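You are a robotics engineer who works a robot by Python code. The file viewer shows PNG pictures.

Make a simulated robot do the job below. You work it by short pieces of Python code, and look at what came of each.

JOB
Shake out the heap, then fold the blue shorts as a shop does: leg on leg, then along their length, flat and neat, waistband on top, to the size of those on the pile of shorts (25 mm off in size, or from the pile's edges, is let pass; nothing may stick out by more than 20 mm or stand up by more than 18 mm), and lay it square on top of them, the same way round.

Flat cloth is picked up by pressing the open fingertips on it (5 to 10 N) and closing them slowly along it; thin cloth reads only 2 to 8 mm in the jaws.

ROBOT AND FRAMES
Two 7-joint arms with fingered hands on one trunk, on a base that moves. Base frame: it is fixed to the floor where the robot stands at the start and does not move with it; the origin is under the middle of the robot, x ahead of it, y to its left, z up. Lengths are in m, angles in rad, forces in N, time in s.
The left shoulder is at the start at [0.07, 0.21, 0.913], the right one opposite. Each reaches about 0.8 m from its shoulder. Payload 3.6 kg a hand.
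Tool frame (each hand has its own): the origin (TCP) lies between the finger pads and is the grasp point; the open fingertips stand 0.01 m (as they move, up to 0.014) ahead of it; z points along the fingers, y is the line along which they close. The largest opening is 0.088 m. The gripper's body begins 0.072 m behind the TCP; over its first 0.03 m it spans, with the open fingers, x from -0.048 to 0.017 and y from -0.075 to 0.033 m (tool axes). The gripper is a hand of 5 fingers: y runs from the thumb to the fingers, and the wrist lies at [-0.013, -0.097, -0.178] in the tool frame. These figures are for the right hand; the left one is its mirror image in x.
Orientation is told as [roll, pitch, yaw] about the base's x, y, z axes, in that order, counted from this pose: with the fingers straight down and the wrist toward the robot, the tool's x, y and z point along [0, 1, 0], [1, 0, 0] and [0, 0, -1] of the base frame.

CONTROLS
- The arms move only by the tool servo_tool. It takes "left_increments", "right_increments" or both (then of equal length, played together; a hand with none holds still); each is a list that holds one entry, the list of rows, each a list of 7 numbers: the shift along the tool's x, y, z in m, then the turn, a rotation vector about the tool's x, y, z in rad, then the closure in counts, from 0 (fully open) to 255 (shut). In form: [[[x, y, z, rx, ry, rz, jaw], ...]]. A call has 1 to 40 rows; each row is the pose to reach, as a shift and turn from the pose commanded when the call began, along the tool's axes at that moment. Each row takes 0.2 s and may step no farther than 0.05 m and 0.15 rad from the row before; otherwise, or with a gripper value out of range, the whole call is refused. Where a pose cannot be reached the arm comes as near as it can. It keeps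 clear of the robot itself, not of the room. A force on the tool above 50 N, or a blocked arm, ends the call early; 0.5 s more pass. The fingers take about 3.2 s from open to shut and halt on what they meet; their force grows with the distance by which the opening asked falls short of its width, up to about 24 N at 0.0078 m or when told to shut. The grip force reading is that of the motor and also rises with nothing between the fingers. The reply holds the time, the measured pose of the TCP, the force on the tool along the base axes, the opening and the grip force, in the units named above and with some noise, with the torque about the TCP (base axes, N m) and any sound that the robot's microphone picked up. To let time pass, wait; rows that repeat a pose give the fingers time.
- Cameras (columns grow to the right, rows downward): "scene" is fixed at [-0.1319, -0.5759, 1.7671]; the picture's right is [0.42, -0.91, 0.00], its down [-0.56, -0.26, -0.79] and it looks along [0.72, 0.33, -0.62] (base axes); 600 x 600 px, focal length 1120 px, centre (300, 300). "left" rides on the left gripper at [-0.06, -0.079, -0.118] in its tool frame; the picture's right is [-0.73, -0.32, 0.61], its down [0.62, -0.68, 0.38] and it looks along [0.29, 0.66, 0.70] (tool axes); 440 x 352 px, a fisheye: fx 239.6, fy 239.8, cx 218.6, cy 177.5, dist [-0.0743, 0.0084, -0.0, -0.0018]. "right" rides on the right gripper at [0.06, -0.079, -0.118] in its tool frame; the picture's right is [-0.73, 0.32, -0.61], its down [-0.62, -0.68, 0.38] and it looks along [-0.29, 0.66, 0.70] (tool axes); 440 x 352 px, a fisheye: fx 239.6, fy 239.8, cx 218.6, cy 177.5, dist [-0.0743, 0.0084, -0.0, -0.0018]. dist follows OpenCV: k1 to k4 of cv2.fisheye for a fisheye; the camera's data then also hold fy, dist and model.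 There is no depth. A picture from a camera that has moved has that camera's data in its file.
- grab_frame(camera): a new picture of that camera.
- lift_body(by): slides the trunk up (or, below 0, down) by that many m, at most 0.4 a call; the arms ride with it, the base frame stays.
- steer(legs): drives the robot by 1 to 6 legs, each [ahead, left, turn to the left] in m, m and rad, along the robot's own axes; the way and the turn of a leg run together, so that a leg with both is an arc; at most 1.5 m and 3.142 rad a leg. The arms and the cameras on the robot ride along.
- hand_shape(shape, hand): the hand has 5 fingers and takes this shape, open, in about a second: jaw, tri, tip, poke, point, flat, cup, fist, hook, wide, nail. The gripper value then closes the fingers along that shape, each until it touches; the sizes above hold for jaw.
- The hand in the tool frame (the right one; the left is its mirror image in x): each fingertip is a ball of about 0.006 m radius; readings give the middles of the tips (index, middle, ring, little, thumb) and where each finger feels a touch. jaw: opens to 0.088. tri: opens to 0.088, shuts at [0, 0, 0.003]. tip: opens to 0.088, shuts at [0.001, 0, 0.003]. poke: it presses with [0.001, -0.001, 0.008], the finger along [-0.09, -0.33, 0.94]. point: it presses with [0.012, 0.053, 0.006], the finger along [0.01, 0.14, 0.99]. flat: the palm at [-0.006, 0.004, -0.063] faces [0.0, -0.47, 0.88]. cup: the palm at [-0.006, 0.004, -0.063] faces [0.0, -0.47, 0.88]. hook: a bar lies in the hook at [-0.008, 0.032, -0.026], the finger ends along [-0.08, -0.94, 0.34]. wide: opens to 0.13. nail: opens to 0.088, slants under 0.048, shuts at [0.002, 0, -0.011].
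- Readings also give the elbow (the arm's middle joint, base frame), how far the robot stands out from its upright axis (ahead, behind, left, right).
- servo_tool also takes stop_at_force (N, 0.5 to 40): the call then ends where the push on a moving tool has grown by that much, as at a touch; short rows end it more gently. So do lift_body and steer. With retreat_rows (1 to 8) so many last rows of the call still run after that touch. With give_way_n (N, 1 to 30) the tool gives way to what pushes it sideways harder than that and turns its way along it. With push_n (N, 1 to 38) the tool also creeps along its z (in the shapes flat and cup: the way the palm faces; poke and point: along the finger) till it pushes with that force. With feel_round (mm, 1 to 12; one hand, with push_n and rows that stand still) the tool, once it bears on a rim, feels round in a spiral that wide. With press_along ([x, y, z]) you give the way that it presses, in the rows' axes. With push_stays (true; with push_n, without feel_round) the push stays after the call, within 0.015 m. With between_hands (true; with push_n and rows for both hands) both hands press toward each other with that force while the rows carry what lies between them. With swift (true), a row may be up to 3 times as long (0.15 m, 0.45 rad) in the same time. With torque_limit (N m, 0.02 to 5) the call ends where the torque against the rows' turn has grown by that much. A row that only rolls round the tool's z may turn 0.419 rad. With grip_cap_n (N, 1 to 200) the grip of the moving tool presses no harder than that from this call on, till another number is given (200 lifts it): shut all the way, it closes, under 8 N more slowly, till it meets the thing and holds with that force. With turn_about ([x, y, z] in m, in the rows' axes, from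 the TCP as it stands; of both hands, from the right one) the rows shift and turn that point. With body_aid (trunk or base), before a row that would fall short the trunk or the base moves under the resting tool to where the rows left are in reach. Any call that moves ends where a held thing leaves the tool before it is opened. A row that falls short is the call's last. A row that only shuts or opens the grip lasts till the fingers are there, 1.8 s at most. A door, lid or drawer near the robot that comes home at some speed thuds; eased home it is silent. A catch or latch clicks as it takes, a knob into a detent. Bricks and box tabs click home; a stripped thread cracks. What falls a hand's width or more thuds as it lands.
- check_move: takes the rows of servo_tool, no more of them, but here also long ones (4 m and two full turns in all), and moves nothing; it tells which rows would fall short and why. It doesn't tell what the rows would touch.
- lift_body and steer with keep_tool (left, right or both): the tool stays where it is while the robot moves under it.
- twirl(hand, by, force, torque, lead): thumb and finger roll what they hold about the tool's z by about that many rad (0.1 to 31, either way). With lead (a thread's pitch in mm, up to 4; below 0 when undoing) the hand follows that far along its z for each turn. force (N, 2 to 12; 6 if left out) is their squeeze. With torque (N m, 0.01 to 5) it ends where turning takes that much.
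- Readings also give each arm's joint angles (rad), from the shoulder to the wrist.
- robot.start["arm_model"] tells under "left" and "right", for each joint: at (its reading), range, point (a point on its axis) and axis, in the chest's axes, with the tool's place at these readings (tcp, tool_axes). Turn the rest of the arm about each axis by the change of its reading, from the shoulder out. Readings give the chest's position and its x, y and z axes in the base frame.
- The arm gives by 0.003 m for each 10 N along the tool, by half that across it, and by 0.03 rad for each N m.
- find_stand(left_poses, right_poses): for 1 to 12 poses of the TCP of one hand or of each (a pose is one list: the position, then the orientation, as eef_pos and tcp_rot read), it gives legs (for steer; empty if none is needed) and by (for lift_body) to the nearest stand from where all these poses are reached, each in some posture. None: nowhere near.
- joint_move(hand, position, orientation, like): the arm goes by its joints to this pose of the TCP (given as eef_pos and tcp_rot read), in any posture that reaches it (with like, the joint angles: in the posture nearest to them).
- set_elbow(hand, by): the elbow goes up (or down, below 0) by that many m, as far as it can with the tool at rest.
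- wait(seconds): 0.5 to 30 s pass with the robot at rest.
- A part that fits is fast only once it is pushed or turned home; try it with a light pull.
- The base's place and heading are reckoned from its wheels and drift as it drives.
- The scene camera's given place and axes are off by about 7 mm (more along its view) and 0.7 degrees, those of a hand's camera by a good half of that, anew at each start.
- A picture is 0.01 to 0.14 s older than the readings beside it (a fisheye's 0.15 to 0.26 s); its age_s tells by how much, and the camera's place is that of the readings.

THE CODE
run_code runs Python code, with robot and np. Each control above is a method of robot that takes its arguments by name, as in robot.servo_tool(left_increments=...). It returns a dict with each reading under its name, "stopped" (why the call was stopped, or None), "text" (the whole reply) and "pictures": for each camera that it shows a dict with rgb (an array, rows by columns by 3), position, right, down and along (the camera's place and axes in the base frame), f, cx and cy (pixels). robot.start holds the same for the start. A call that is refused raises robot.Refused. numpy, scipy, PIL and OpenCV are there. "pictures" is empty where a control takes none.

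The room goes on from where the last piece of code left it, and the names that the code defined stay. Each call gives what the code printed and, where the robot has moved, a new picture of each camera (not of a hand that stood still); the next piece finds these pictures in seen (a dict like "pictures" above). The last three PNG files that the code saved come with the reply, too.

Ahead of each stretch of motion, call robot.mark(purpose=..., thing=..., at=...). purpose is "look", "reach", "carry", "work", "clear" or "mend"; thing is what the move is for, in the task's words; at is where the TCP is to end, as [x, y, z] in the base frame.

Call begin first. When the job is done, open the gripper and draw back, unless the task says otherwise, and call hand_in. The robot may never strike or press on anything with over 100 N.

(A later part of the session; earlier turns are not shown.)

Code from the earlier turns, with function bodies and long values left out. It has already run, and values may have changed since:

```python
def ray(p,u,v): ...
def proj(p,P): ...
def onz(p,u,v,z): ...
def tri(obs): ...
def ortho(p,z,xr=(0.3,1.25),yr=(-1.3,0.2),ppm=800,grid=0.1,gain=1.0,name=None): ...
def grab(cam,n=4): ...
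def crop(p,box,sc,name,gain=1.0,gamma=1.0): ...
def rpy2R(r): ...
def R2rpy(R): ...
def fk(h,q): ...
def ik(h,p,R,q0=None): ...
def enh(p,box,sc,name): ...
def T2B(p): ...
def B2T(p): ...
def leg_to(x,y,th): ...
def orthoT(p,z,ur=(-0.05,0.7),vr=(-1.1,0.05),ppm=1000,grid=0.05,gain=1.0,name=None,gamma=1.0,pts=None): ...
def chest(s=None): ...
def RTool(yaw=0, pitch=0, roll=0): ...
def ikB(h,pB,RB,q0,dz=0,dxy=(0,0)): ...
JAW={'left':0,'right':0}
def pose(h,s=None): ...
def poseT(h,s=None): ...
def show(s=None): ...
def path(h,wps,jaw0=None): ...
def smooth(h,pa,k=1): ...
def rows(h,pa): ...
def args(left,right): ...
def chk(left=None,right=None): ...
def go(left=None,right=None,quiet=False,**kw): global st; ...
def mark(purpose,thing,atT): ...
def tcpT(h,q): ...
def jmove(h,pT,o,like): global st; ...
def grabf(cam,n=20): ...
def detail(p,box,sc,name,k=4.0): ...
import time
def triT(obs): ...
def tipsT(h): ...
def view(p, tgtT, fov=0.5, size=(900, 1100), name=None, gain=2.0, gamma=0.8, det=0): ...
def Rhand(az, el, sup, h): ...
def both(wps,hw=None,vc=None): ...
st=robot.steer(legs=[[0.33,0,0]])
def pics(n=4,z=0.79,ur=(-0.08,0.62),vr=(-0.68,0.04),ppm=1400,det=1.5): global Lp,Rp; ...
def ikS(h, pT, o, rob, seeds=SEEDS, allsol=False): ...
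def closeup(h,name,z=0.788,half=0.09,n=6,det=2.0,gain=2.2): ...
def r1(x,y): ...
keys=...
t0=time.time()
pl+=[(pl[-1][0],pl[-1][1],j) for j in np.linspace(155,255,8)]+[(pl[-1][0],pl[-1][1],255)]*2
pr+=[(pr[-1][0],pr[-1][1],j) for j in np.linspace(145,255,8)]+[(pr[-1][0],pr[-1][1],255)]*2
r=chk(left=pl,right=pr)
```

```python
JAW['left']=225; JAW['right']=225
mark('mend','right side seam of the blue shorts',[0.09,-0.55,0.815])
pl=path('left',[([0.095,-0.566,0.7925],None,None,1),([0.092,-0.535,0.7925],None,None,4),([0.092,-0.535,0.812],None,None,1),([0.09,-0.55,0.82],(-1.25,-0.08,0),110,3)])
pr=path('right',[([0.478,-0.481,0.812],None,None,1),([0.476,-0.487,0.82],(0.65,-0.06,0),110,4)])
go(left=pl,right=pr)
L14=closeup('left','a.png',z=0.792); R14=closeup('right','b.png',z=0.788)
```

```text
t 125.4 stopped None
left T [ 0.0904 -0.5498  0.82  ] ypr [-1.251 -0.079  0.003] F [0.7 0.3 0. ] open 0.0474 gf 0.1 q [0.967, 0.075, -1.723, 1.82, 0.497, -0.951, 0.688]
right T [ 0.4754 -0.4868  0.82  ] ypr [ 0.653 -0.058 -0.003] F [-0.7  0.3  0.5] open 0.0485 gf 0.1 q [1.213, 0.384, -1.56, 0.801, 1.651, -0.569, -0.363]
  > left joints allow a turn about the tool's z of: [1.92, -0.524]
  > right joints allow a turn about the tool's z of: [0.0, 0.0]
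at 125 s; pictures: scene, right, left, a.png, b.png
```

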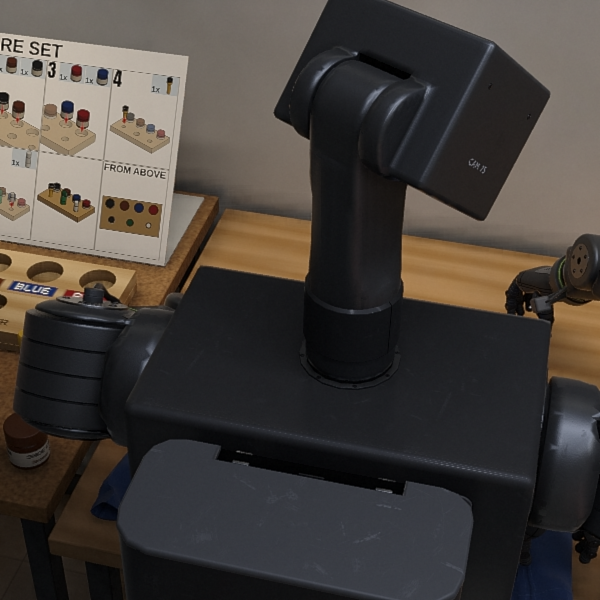

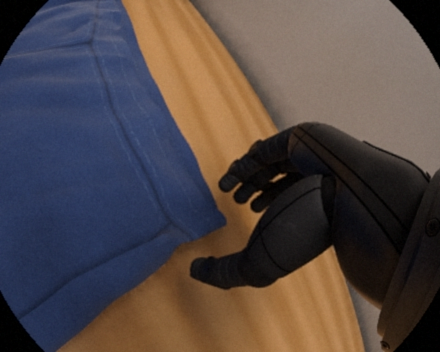

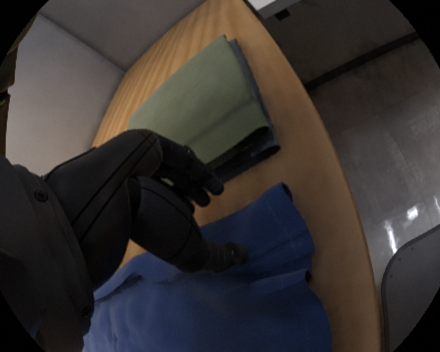

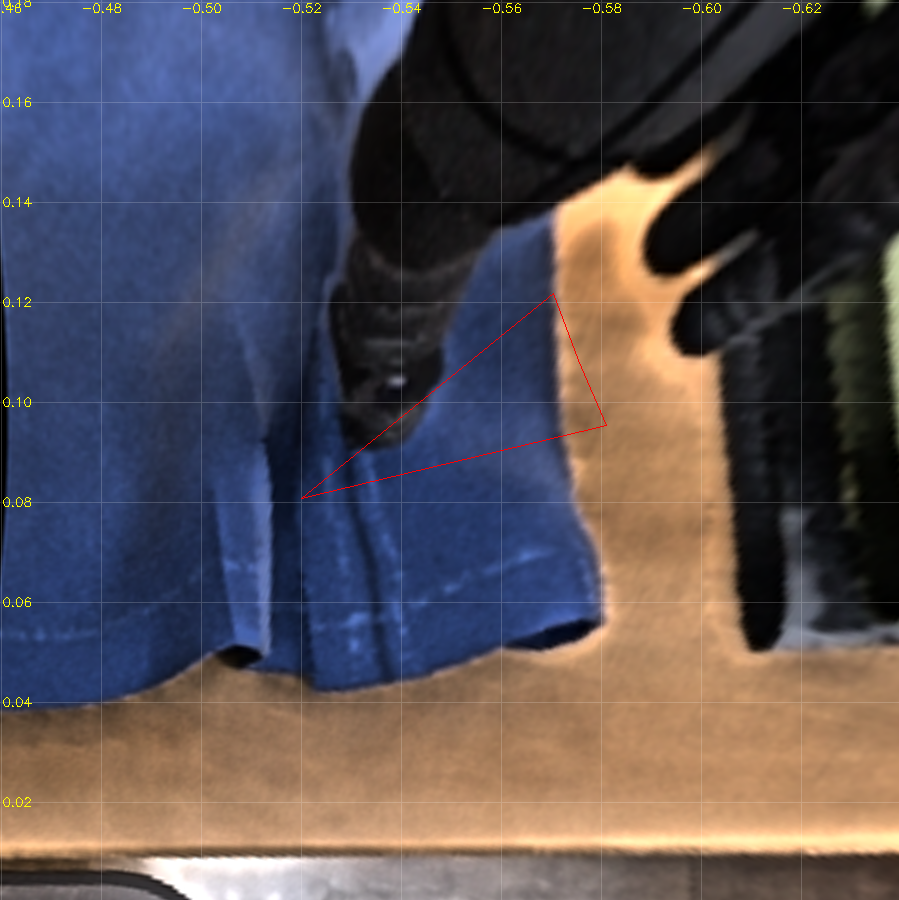

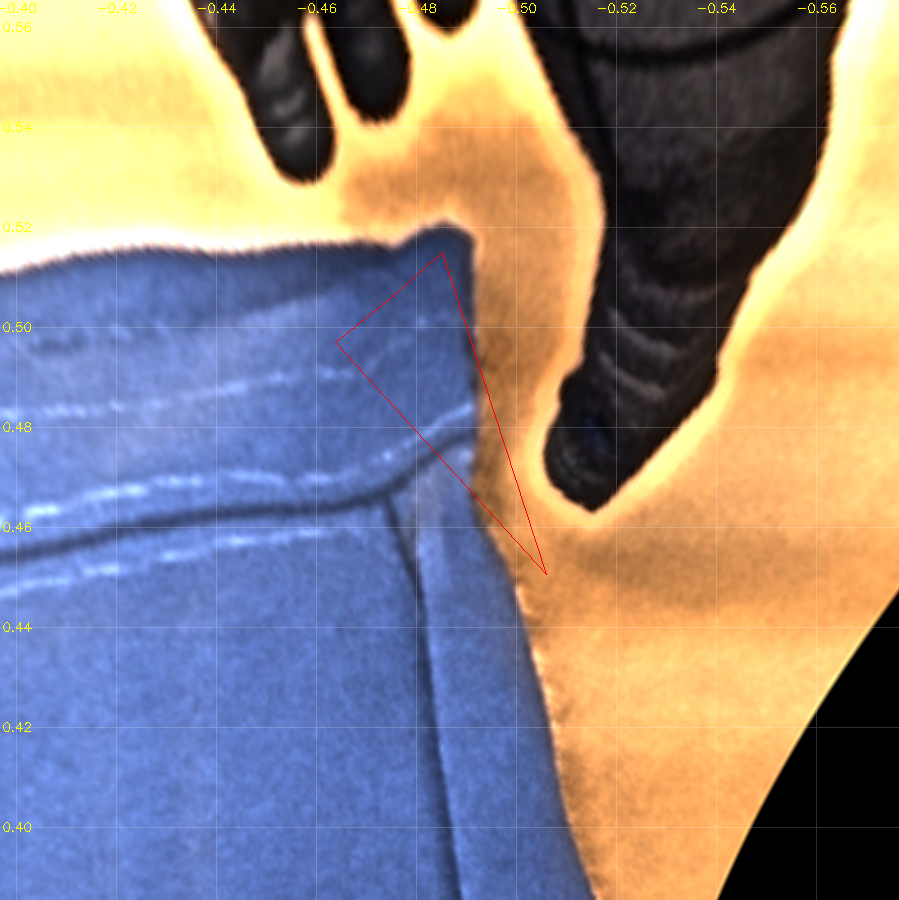

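```python
def pinch(hands,push=8,n=10,pre=3):
    global st
    for k in range(4):
        a={}
        for h in hands:
            j0=JAW[h] if k==0 else min(255,int(255*(1-st[h+'_opening']/0.088))+8)
            m=n if k==0 else max(2,int(n*(255-j0)/150))
            a[h]=path(h,[(None,None,j0,pre if k==0 else 1),(None,None,255,m),(None,None,255,2)],jaw0=j0)
        go(**a,push_n=push,quiet=True)
        print(k,st['stopped'],[(st[h+'_opening'],st[h+'_grip_force'],poseT(h)[0][2]) for h in hands])
        if st['stopped'] is None or 'left the tool' not in st['stopped']: break
    show()
pl=path('left',[([0.083,-0.558,0.805],None,108,2),([0.083,-0.558,0.7945],None,108,2)])
pr=path('right',[([0.475,-0.482,0.805],None,95,2),([0.475,-0.482,0.7945],None,95,2)])
go(left=pl,right=pr,quiet=True)
mark('work','pinch the right side seam',[0.083,-0.558,0.792])
pinch(['left','right'])
print(st['left_fingertips'],st['right_fingertips'])
L12=grab('left',3); R12=grab('right',3)
crop(R12,(80,100,320,340),3.5,'a.png',gain=2.4); crop(L12,(120,100,360,340),3.5,'b.png',gain=2.8)
```

```text
0 None [(0.0041, 24.1, np.float64(0.7908)), (0.007, 24.4, np.float64(0.7896))]
t 135.0 stopped None
left T [ 0.0824 -0.5585  0.7908] ypr [-1.249 -0.085  0.002] F [ 2.4 -0.8  8.2] open 0.0041 gf 24.1 q [0.913, 0.044, -1.761, 1.735, 0.436, -0.89, 0.7]
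right T [ 0.4757 -0.4801  0.7896] ypr [ 0.653 -0.065 -0.003] F [-1.6  1.8  9.1] open 0.007 gf 24.4 q [1.14, 0.291, -1.484, 0.632, 1.702, -0.553, -0.522]
  > left joints allow a turn about the tool's z of: [0.524, -0.698]
  > right joints allow a turn about the tool's z of: [0.0, 0.0]
[[-0.003, 0.0096, 0.0027], [0.0088, 0.0076, 0.0037], [0.0233, 0.0027, 0.0001], [0.0357, 0.0039, -0.0099], [0.0001, -0.0025, 0.0002]] [[0.0013, 0.0103, 0.0038], [-0.0085, 0.0087, 0.0016], [-0.0228, 0.0058, 0.0], [-0.0357, 0.0074, -0.0098], [-0.0012, -0.0007, -0.0013]]
at 135 s; pictures: scene, right, left, a.png, b.png
```

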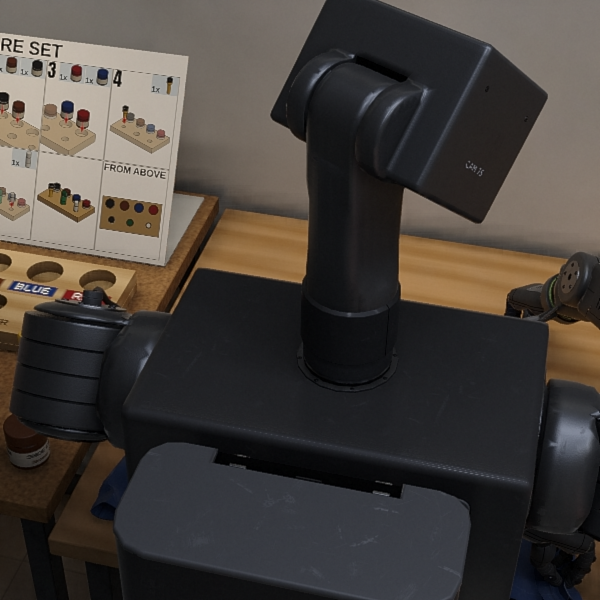

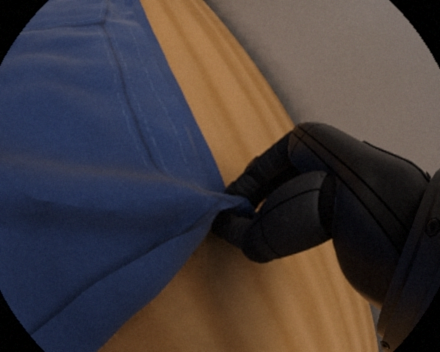

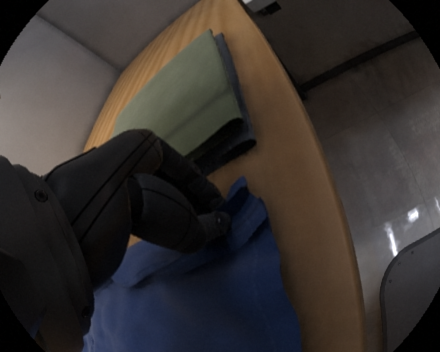

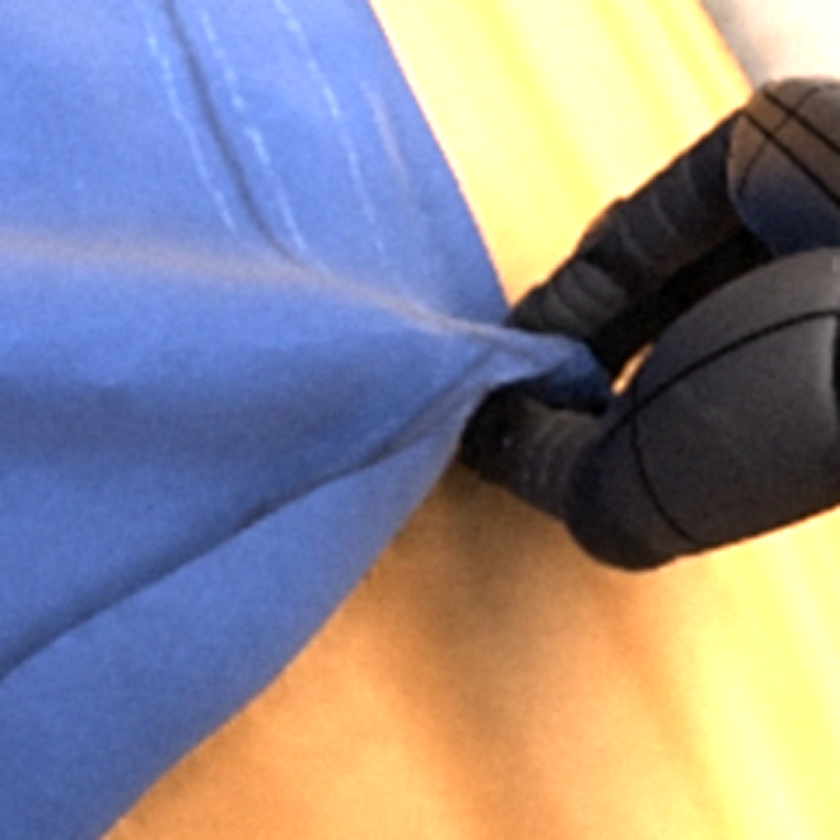

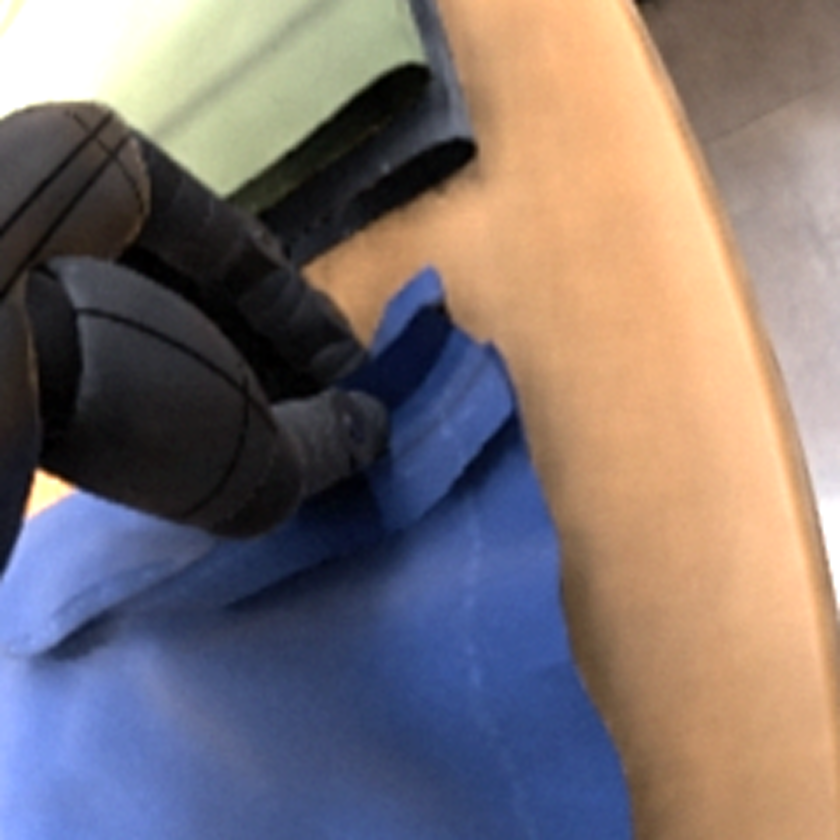

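```python
def arc1():
    pl=path('left',[([0.082,-0.558,0.82],(-1.25,-0.08,0),None,2),([0.082,-0.535,0.90],(-1.3,-0.15,0),None,3),([0.082,-0.485,0.975],(-1.35,-0.3,0),None,4),([0.082,-0.425,1.02],(-1.4,-0.45,0),None,3)])
    pr=path('right',[([0.476,-0.478,0.808],(0.65,-0.06,0),None,2),([0.478,-0.465,0.855],(0.7,-0.1,0),None,3),([0.478,-0.44,0.895],(0.7,-0.1,0),None,4),([0.477,-0.41,0.915],(0.7,-0.1,0),None,3)])
    return pl,pr
pl,pr=arc1()
print([round(float(np.linalg.norm(a[0]-b[0])),3) for a,b in zip(pl,pr)])
for S_ in (0.2,):
  for du in (0,0.03):
    wl=[([0.082-du,-0.14-S_,0.97],(-1.4,-0.3,0),None,4),([0.082-du,-0.075-S_,0.88],(-1.4,-0.2,0),None,4),([0.082-du,-0.052-S_,0.81],(-1.4,-0.15,0),None,3)]
    wr=[([0.478-du,-0.18-S_,0.885],(0.7,-0.05,0),None,4),([0.478-du,-0.152-S_,0.845],(0.7,0,0),None,4),([0.478-du,-0.14-S_,0.808],(0.7,0.05,0),None,3)]
    a=path('left',[(B2T(pl[-1][0]),pl[-1][1],None,1)]+wl)[1:]; b=path('right',[(B2T(pr[-1][0]),pr[-1][1],None,1)]+wr)[1:]
    chk(left=pl+a,right=pr+b)
```

```text
[0.402, 0.402, 0.403, 0.404, 0.405, 0.405, 0.405, 0.406, 0.406, 0.407, 0.408, 0.409]
left hand would fall short: row 15, 16 (row 15: joint 4 at its end (1 is at the shoulder); short by 0.013 m and 0.017 rad; another posture of the arm reaches the last pose; with body_aid the robot looks for a place from which the rows are in reach)
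right hand would fall short: row 21, 22, 23 (row 21: the arm is stretched; short by 0.006 m and 0.0 rad; the last pose is in reach with the trunk moved by -0.1 m; with body_aid the robot looks for a place from which the rows are in reach)
left fingertips at the last pose, as now bent (base frame): [[0.632, -0.239, 0.806], [0.643, -0.234, 0.806], [0.655, -0.224, 0.807], [0.666, -0.219, 0.818], [0.631, -0.228, 0.807]]
right fingertips at the last pose, as now bent (base frame): [[1.043, -0.234, 0.8], [1.05, -0.241, 0.801], [1.06, -0.253, 0.803], [1.07, -0.259, 0.813], [1.037, -0.244, 0.805]]
left hand would fall short: row 13, 14, 15, 16, 17, 18, 19, 20 (row 13: joint 4 at its end (1 is at the shoulder); short by 0.008 m and 0.017 rad; another posture of the arm reaches the last pose; with body_aid the robot looks for a place from which the rows are in reach)
left fingertips at the last pose, as now bent (base frame): [[0.603, -0.245, 0.806], [0.613, -0.24, 0.806], [0.626, -0.23, 0.807], [0.637, -0.225, 0.818], [0.601, -0.233, 0.807]]
right fingertips at the last pose, as now bent (base frame): [[1.013, -0.24, 0.8], [1.02, -0.247, 0.801], [1.03, -0.258, 0.803], [1.04, -0.265, 0.813], [1.008, -0.249, 0.805]]
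at 135 s; pictures: scene
```

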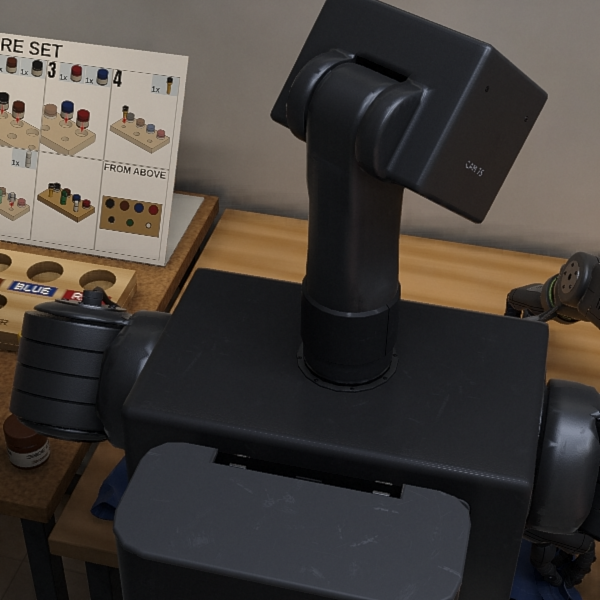

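```python
for S_,yl,pl_,pr_ in ((0.2,-1.6,-0.1,-0.2),(0.2,-1.7,0.0,-0.15),(0.22,-1.7,-0.1,-0.15)):
    wl=[([0.085,-0.14-S_,0.96],(yl,pl_-0.1,0),None,4),([0.085,-0.075-S_,0.88],(yl,pl_,0),None,4),([0.084,-0.052-S_,0.81],(yl,pl_,0),None,3)]
    wr=[([0.476,-0.18-S_,0.885],(0.55,pr_,0),None,4),([0.476,-0.152-S_,0.845],(0.5,pr_,0),None,4),([0.476,-0.14-S_,0.808],(0.45,pr_,0),None,3)]
    a=path('left',[(B2T(pl[-1][0]),pl[-1][1],None,1)]+wl)[1:]; b=path('right',[(B2T(pr[-1][0]),pr[-1][1],None,1)]+wr)[1:]
    print(S_,yl,pl_,pr_); r=robot.check_move(**args(pl+a,pr+b)); print([l for l in r['text'].split('\n') if 'fingertips' not in l])
```

```text
0.2 -1.6 -0.1 -0.2
['every row is in reach']
0.2 -1.7 0.0 -0.15
['every row is in reach']
0.22 -1.7 -0.1 -0.15
['every row is in reach']
at 135 s; pictures: scene
```

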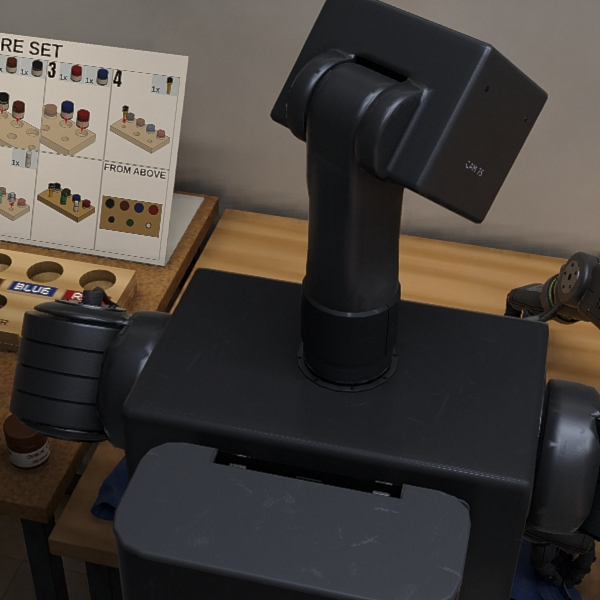

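```python
mark('work','fold the blue shorts leg on leg',[0.082,-0.425,1.02])
go(left=smooth('left',pl,1),right=smooth('right',pr,1))
L12=grab('left',2); R12=grab('right',2)
crop(R12,(0,0,440,352),2.5,'a.png',gain=2.4); crop(L12,(0,0,440,352),2.5,'b.png',gain=2.4)
```

```text
t 138.1 stopped None
left T [ 0.083  -0.425   1.0172] ypr [-1.396 -0.445  0.   ] F [ 1.9 -0.3 -2.1] open 0.0007 gf 23.6 q [1.197, 0.693, -1.464, 2.499, 0.782, -0.719, 0.569]
right T [ 0.4771 -0.4109  0.9111] ypr [ 0.698 -0.091  0.   ] F [-0.6  0.1 -0.6] open 0.0022 gf 24.3 q [1.379, 0.349, -1.593, 0.981, 1.517, -0.658, -0.075]
  > left joints allow a turn about the tool's z of: [0.349, 0.0]
  > right joints allow a turn about the tool's z of: [0.0, -0.524]
at 138 s; pictures: scene, right, left, a.png, b.png
```

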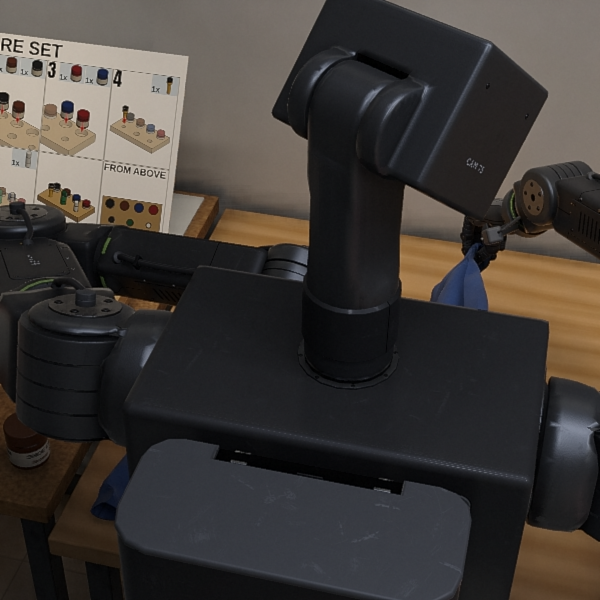

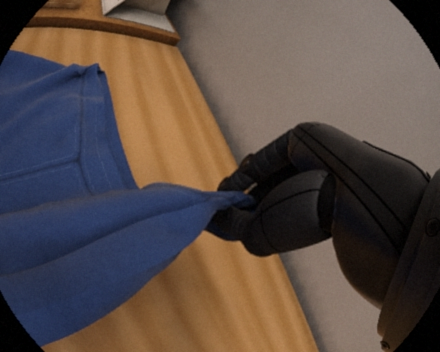

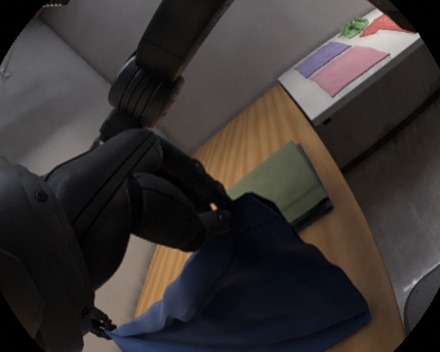

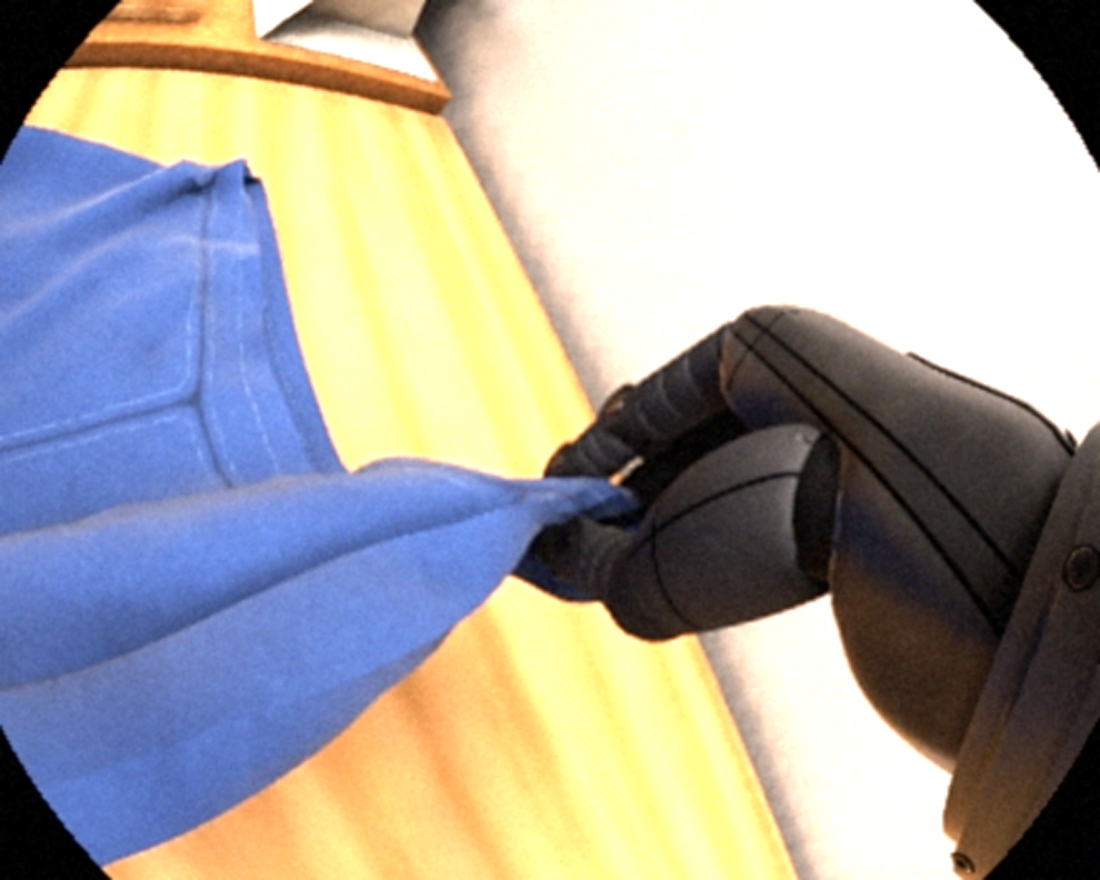

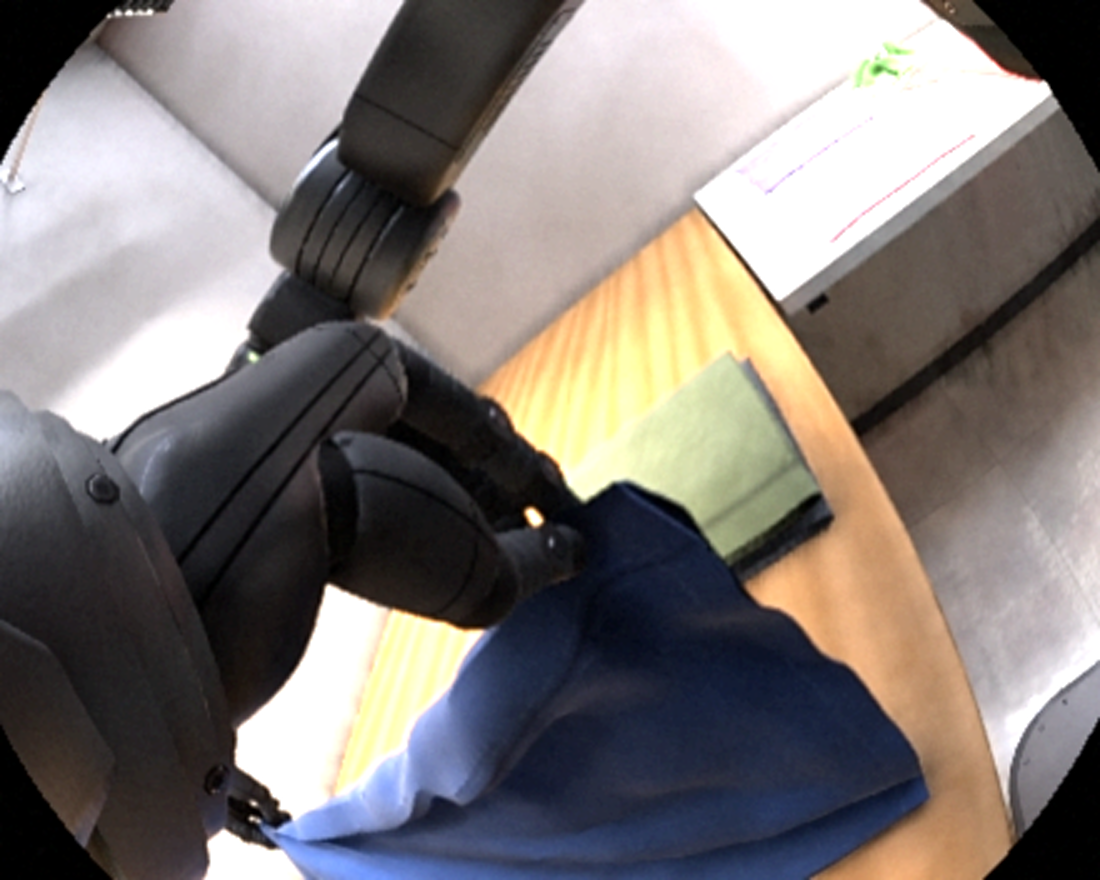

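```python
mark('work','fold the blue shorts leg on leg',[0.082,-0.225,1.02])
st=robot.steer(legs=[[0.0,0.2,0]]); show(); print(st['robot x, y, heading'],B2T(st['chest position']))
pics(3,z=0.786,ur=(-0.05,0.65),vr=(-0.55,0.1))
```

```text
t 140.2 stopped None
left T [ 0.0809 -0.2206  1.0177] ypr [-1.401 -0.447 -0.002] F [ 1.6 -0.  -1.8] open 0.0007 gf 23.6 q [1.206, 0.696, -1.468, 2.494, 0.801, -0.707, 0.555]
right T [ 0.4749 -0.2064  0.9112] ypr [ 0.7   -0.091 -0.002] F [-0.7  0.1  0. ] open 0.0022 gf 23.7 q [1.377, 0.349, -1.593, 0.983, 1.517, -0.656, -0.075]
[0.3167, -0.19, 0.197] [-0.21302167 -0.15455021  1.1927    ]
at 140 s; pictures: scene, right, left, a.png, b.png
```

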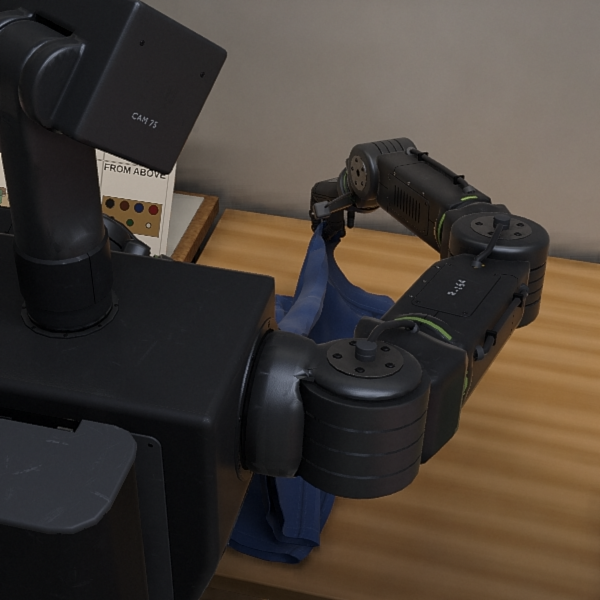

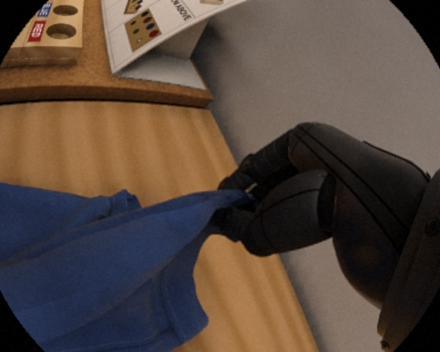

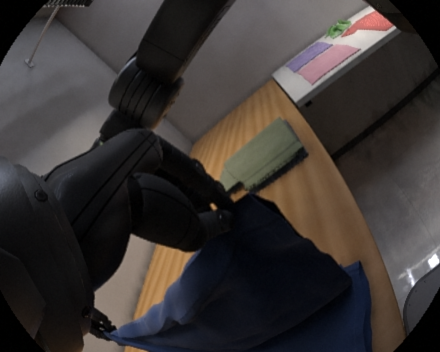

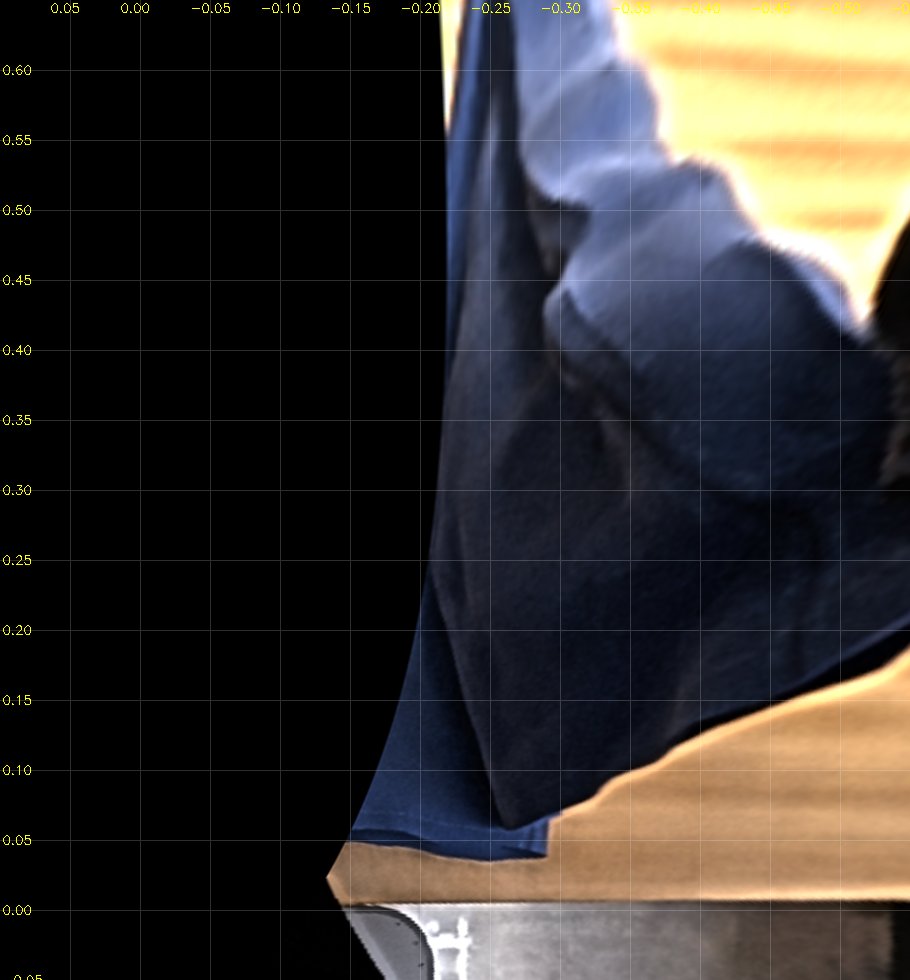

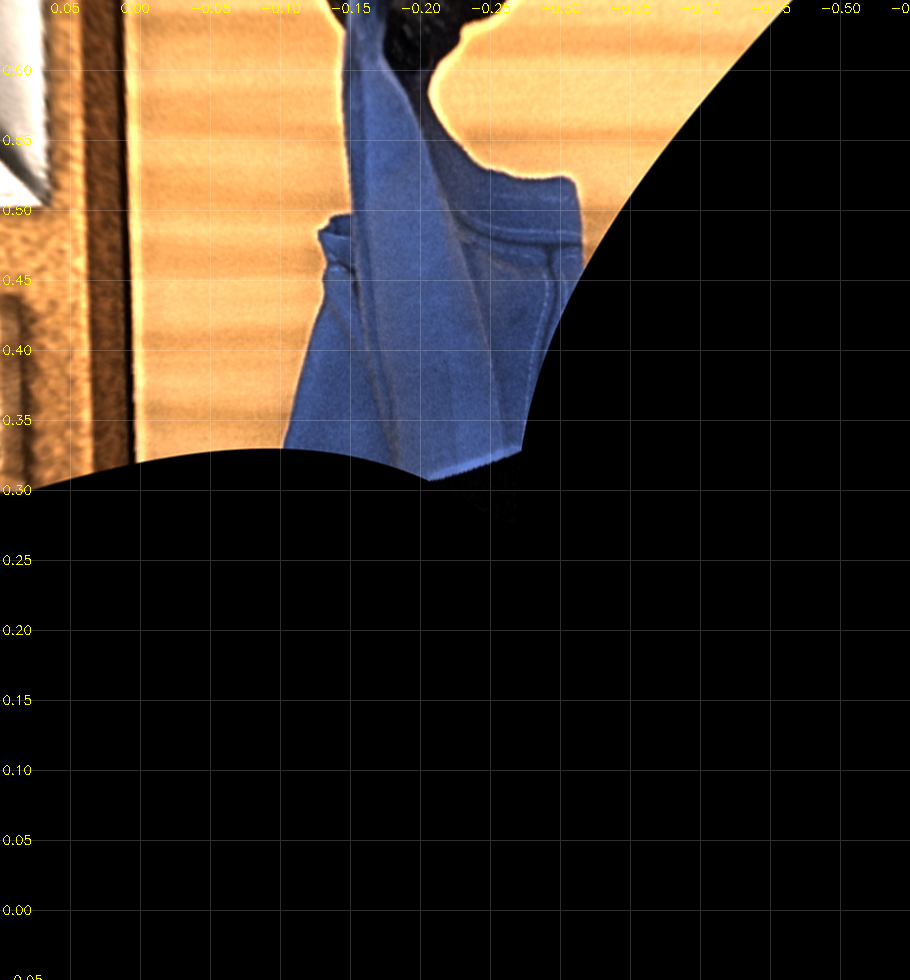

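```python
S15=grabf('scene',4); crop(S15,(210,460,360,590),7,'a.png',gain=2.6)
L15=grabf('left',6); VL=view(L15,[0.07,-0.27,0.82],fov=0.42,size=(1000,800),name='b.png',gain=3.0,det=2)
crop(S15,(260,200,420,380),5,'c.png',gain=2.4)
```

```text
at 141 s; pictures: a.png, b.png, c.png
```

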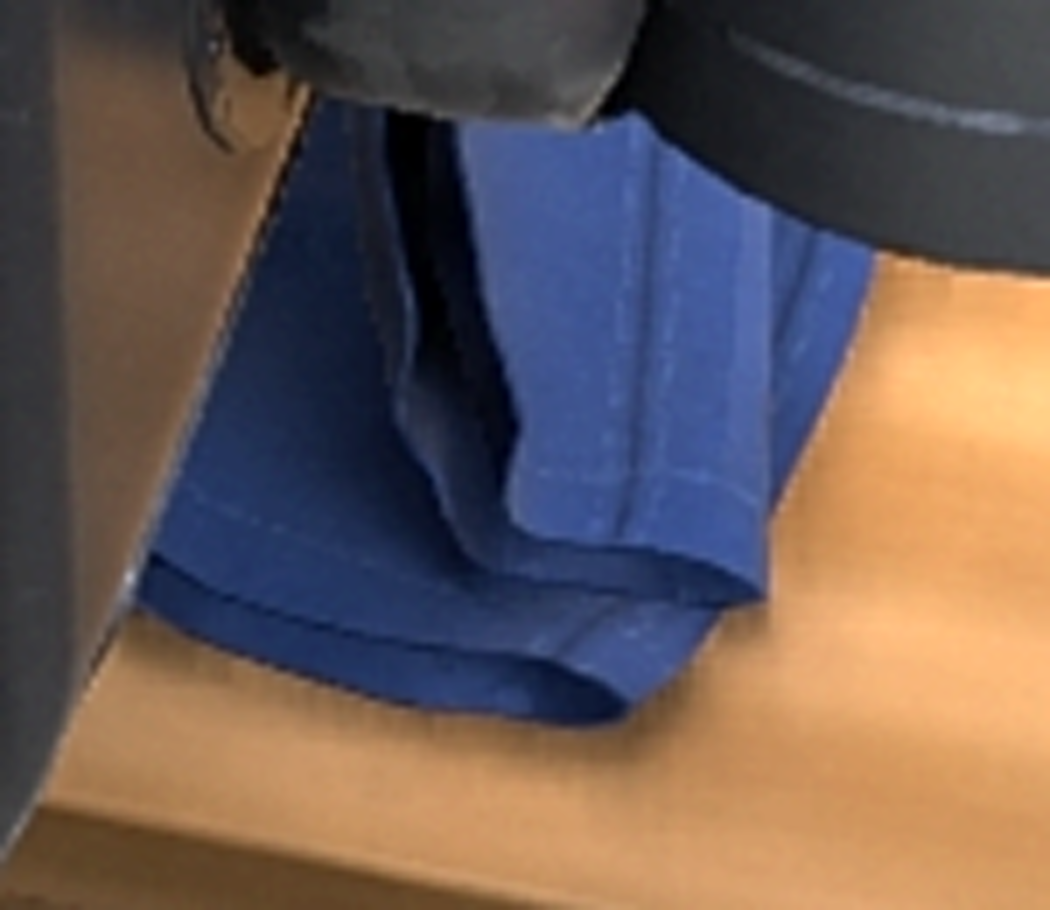

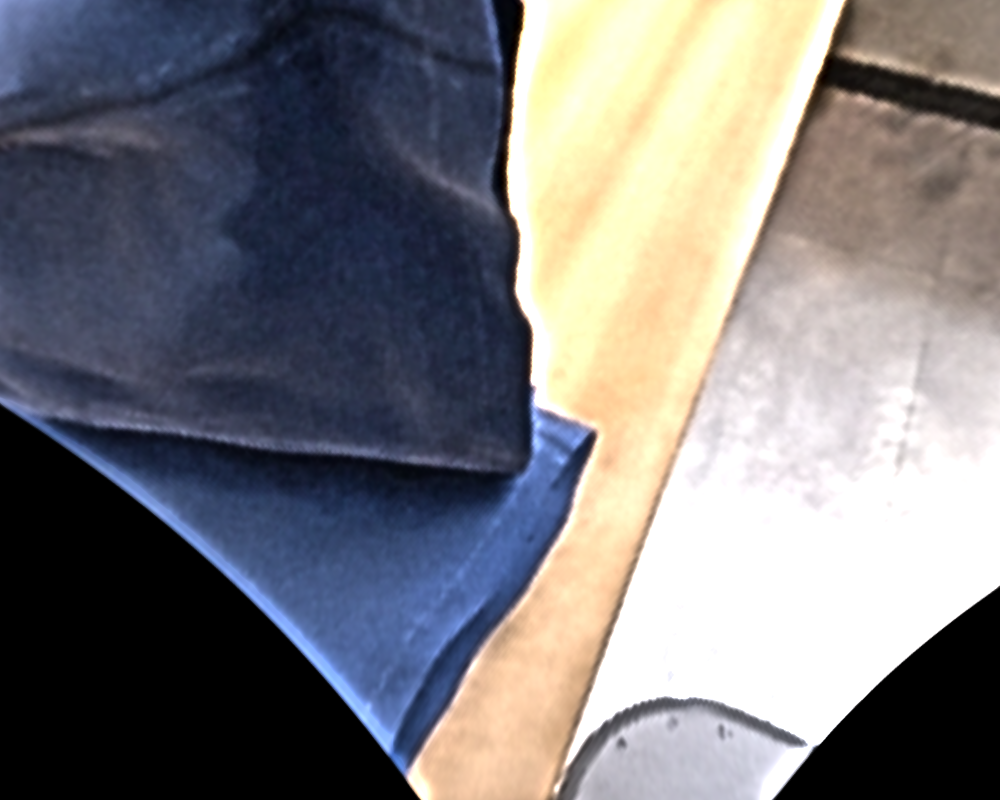

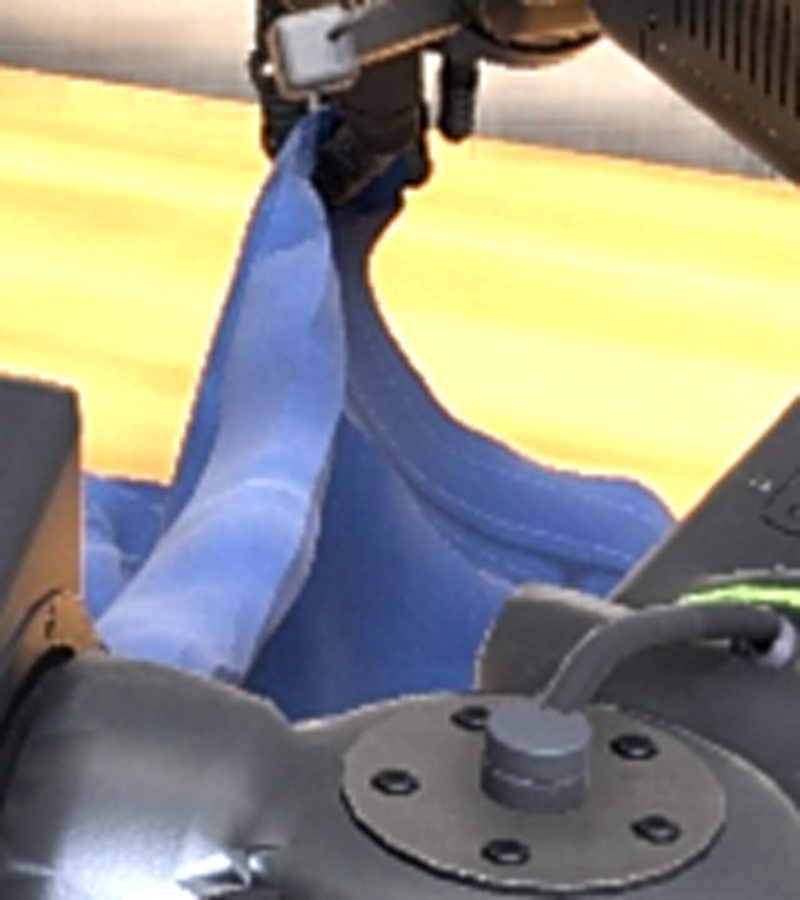

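```python
wl=[([0.082,-0.14,0.965],(-1.65,-0.2,0),None,4),([0.081,-0.075,0.885],(-1.65,-0.1,0),None,4),([0.079,-0.047,0.815],(-1.6,-0.1,0),None,4)]
wr=[([0.474,-0.18,0.885],(0.6,-0.15,0),None,4),([0.473,-0.157,0.85],(0.55,-0.15,0),None,4),([0.472,-0.147,0.812],(0.5,-0.15,0),None,4)]
pl=smooth('left',path('left',wl),1); pr=smooth('right',path('right',wr),1)
r=chk(left=pl,right=pr)
if r['text'].startswith('every'):
    mark('work','fold the blue shorts leg on leg',[0.079,-0.047,0.815])
    go(left=pl,right=pr)
    L14=closeup('left','a.png',z=0.792,half=0.14); R14=closeup('right','b.png',z=0.79,half=0.14)
    S15=grabf('scene',2); crop(S15,(180,250,420,590),3,'c.png',gain=2.4)
```

```text
every row is in reach
left fingertips at the last pose, as now bent (base frame): [[0.585, -0.04, 0.812], [0.599, -0.035, 0.813], [0.613, -0.027, 0.814], [0.624, -0.025, 0.825], [0.587, -0.029, 0.814]]
right fingertips at the last pose, as now bent (base frame): [[1.0, -0.041, 0.81], [1.006, -0.057, 0.811], [1.012, -0.07, 0.812], [1.019, -0.08, 0.822], [0.998, -0.051, 0.814]]
t 145.0 stopped None
left T [ 0.0788 -0.0492  0.8151] ypr [-1.598 -0.099  0.004] F [ 0.9 -0.1  0.6] open 0.0004 gf 23.8 q [1.182, 1.054, -1.95, 2.218, 1.339, -0.459, -0.565]
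right T [ 0.4724 -0.1486  0.8117] ypr [ 0.503 -0.15   0.   ] F [-0.7  0.8  0.7] open 0.0022 gf 23.3 q [1.211, 0.119, -1.684, 0.757, 1.098, -0.438, 0.435]
  > left joints allow a turn about the tool's z of: [3.84, -1.396]
  > right joints allow a turn about the tool's z of: [0.0, 0.0]
at 145 s; pictures: scene, right, left, a.png, b.png, c.png
```

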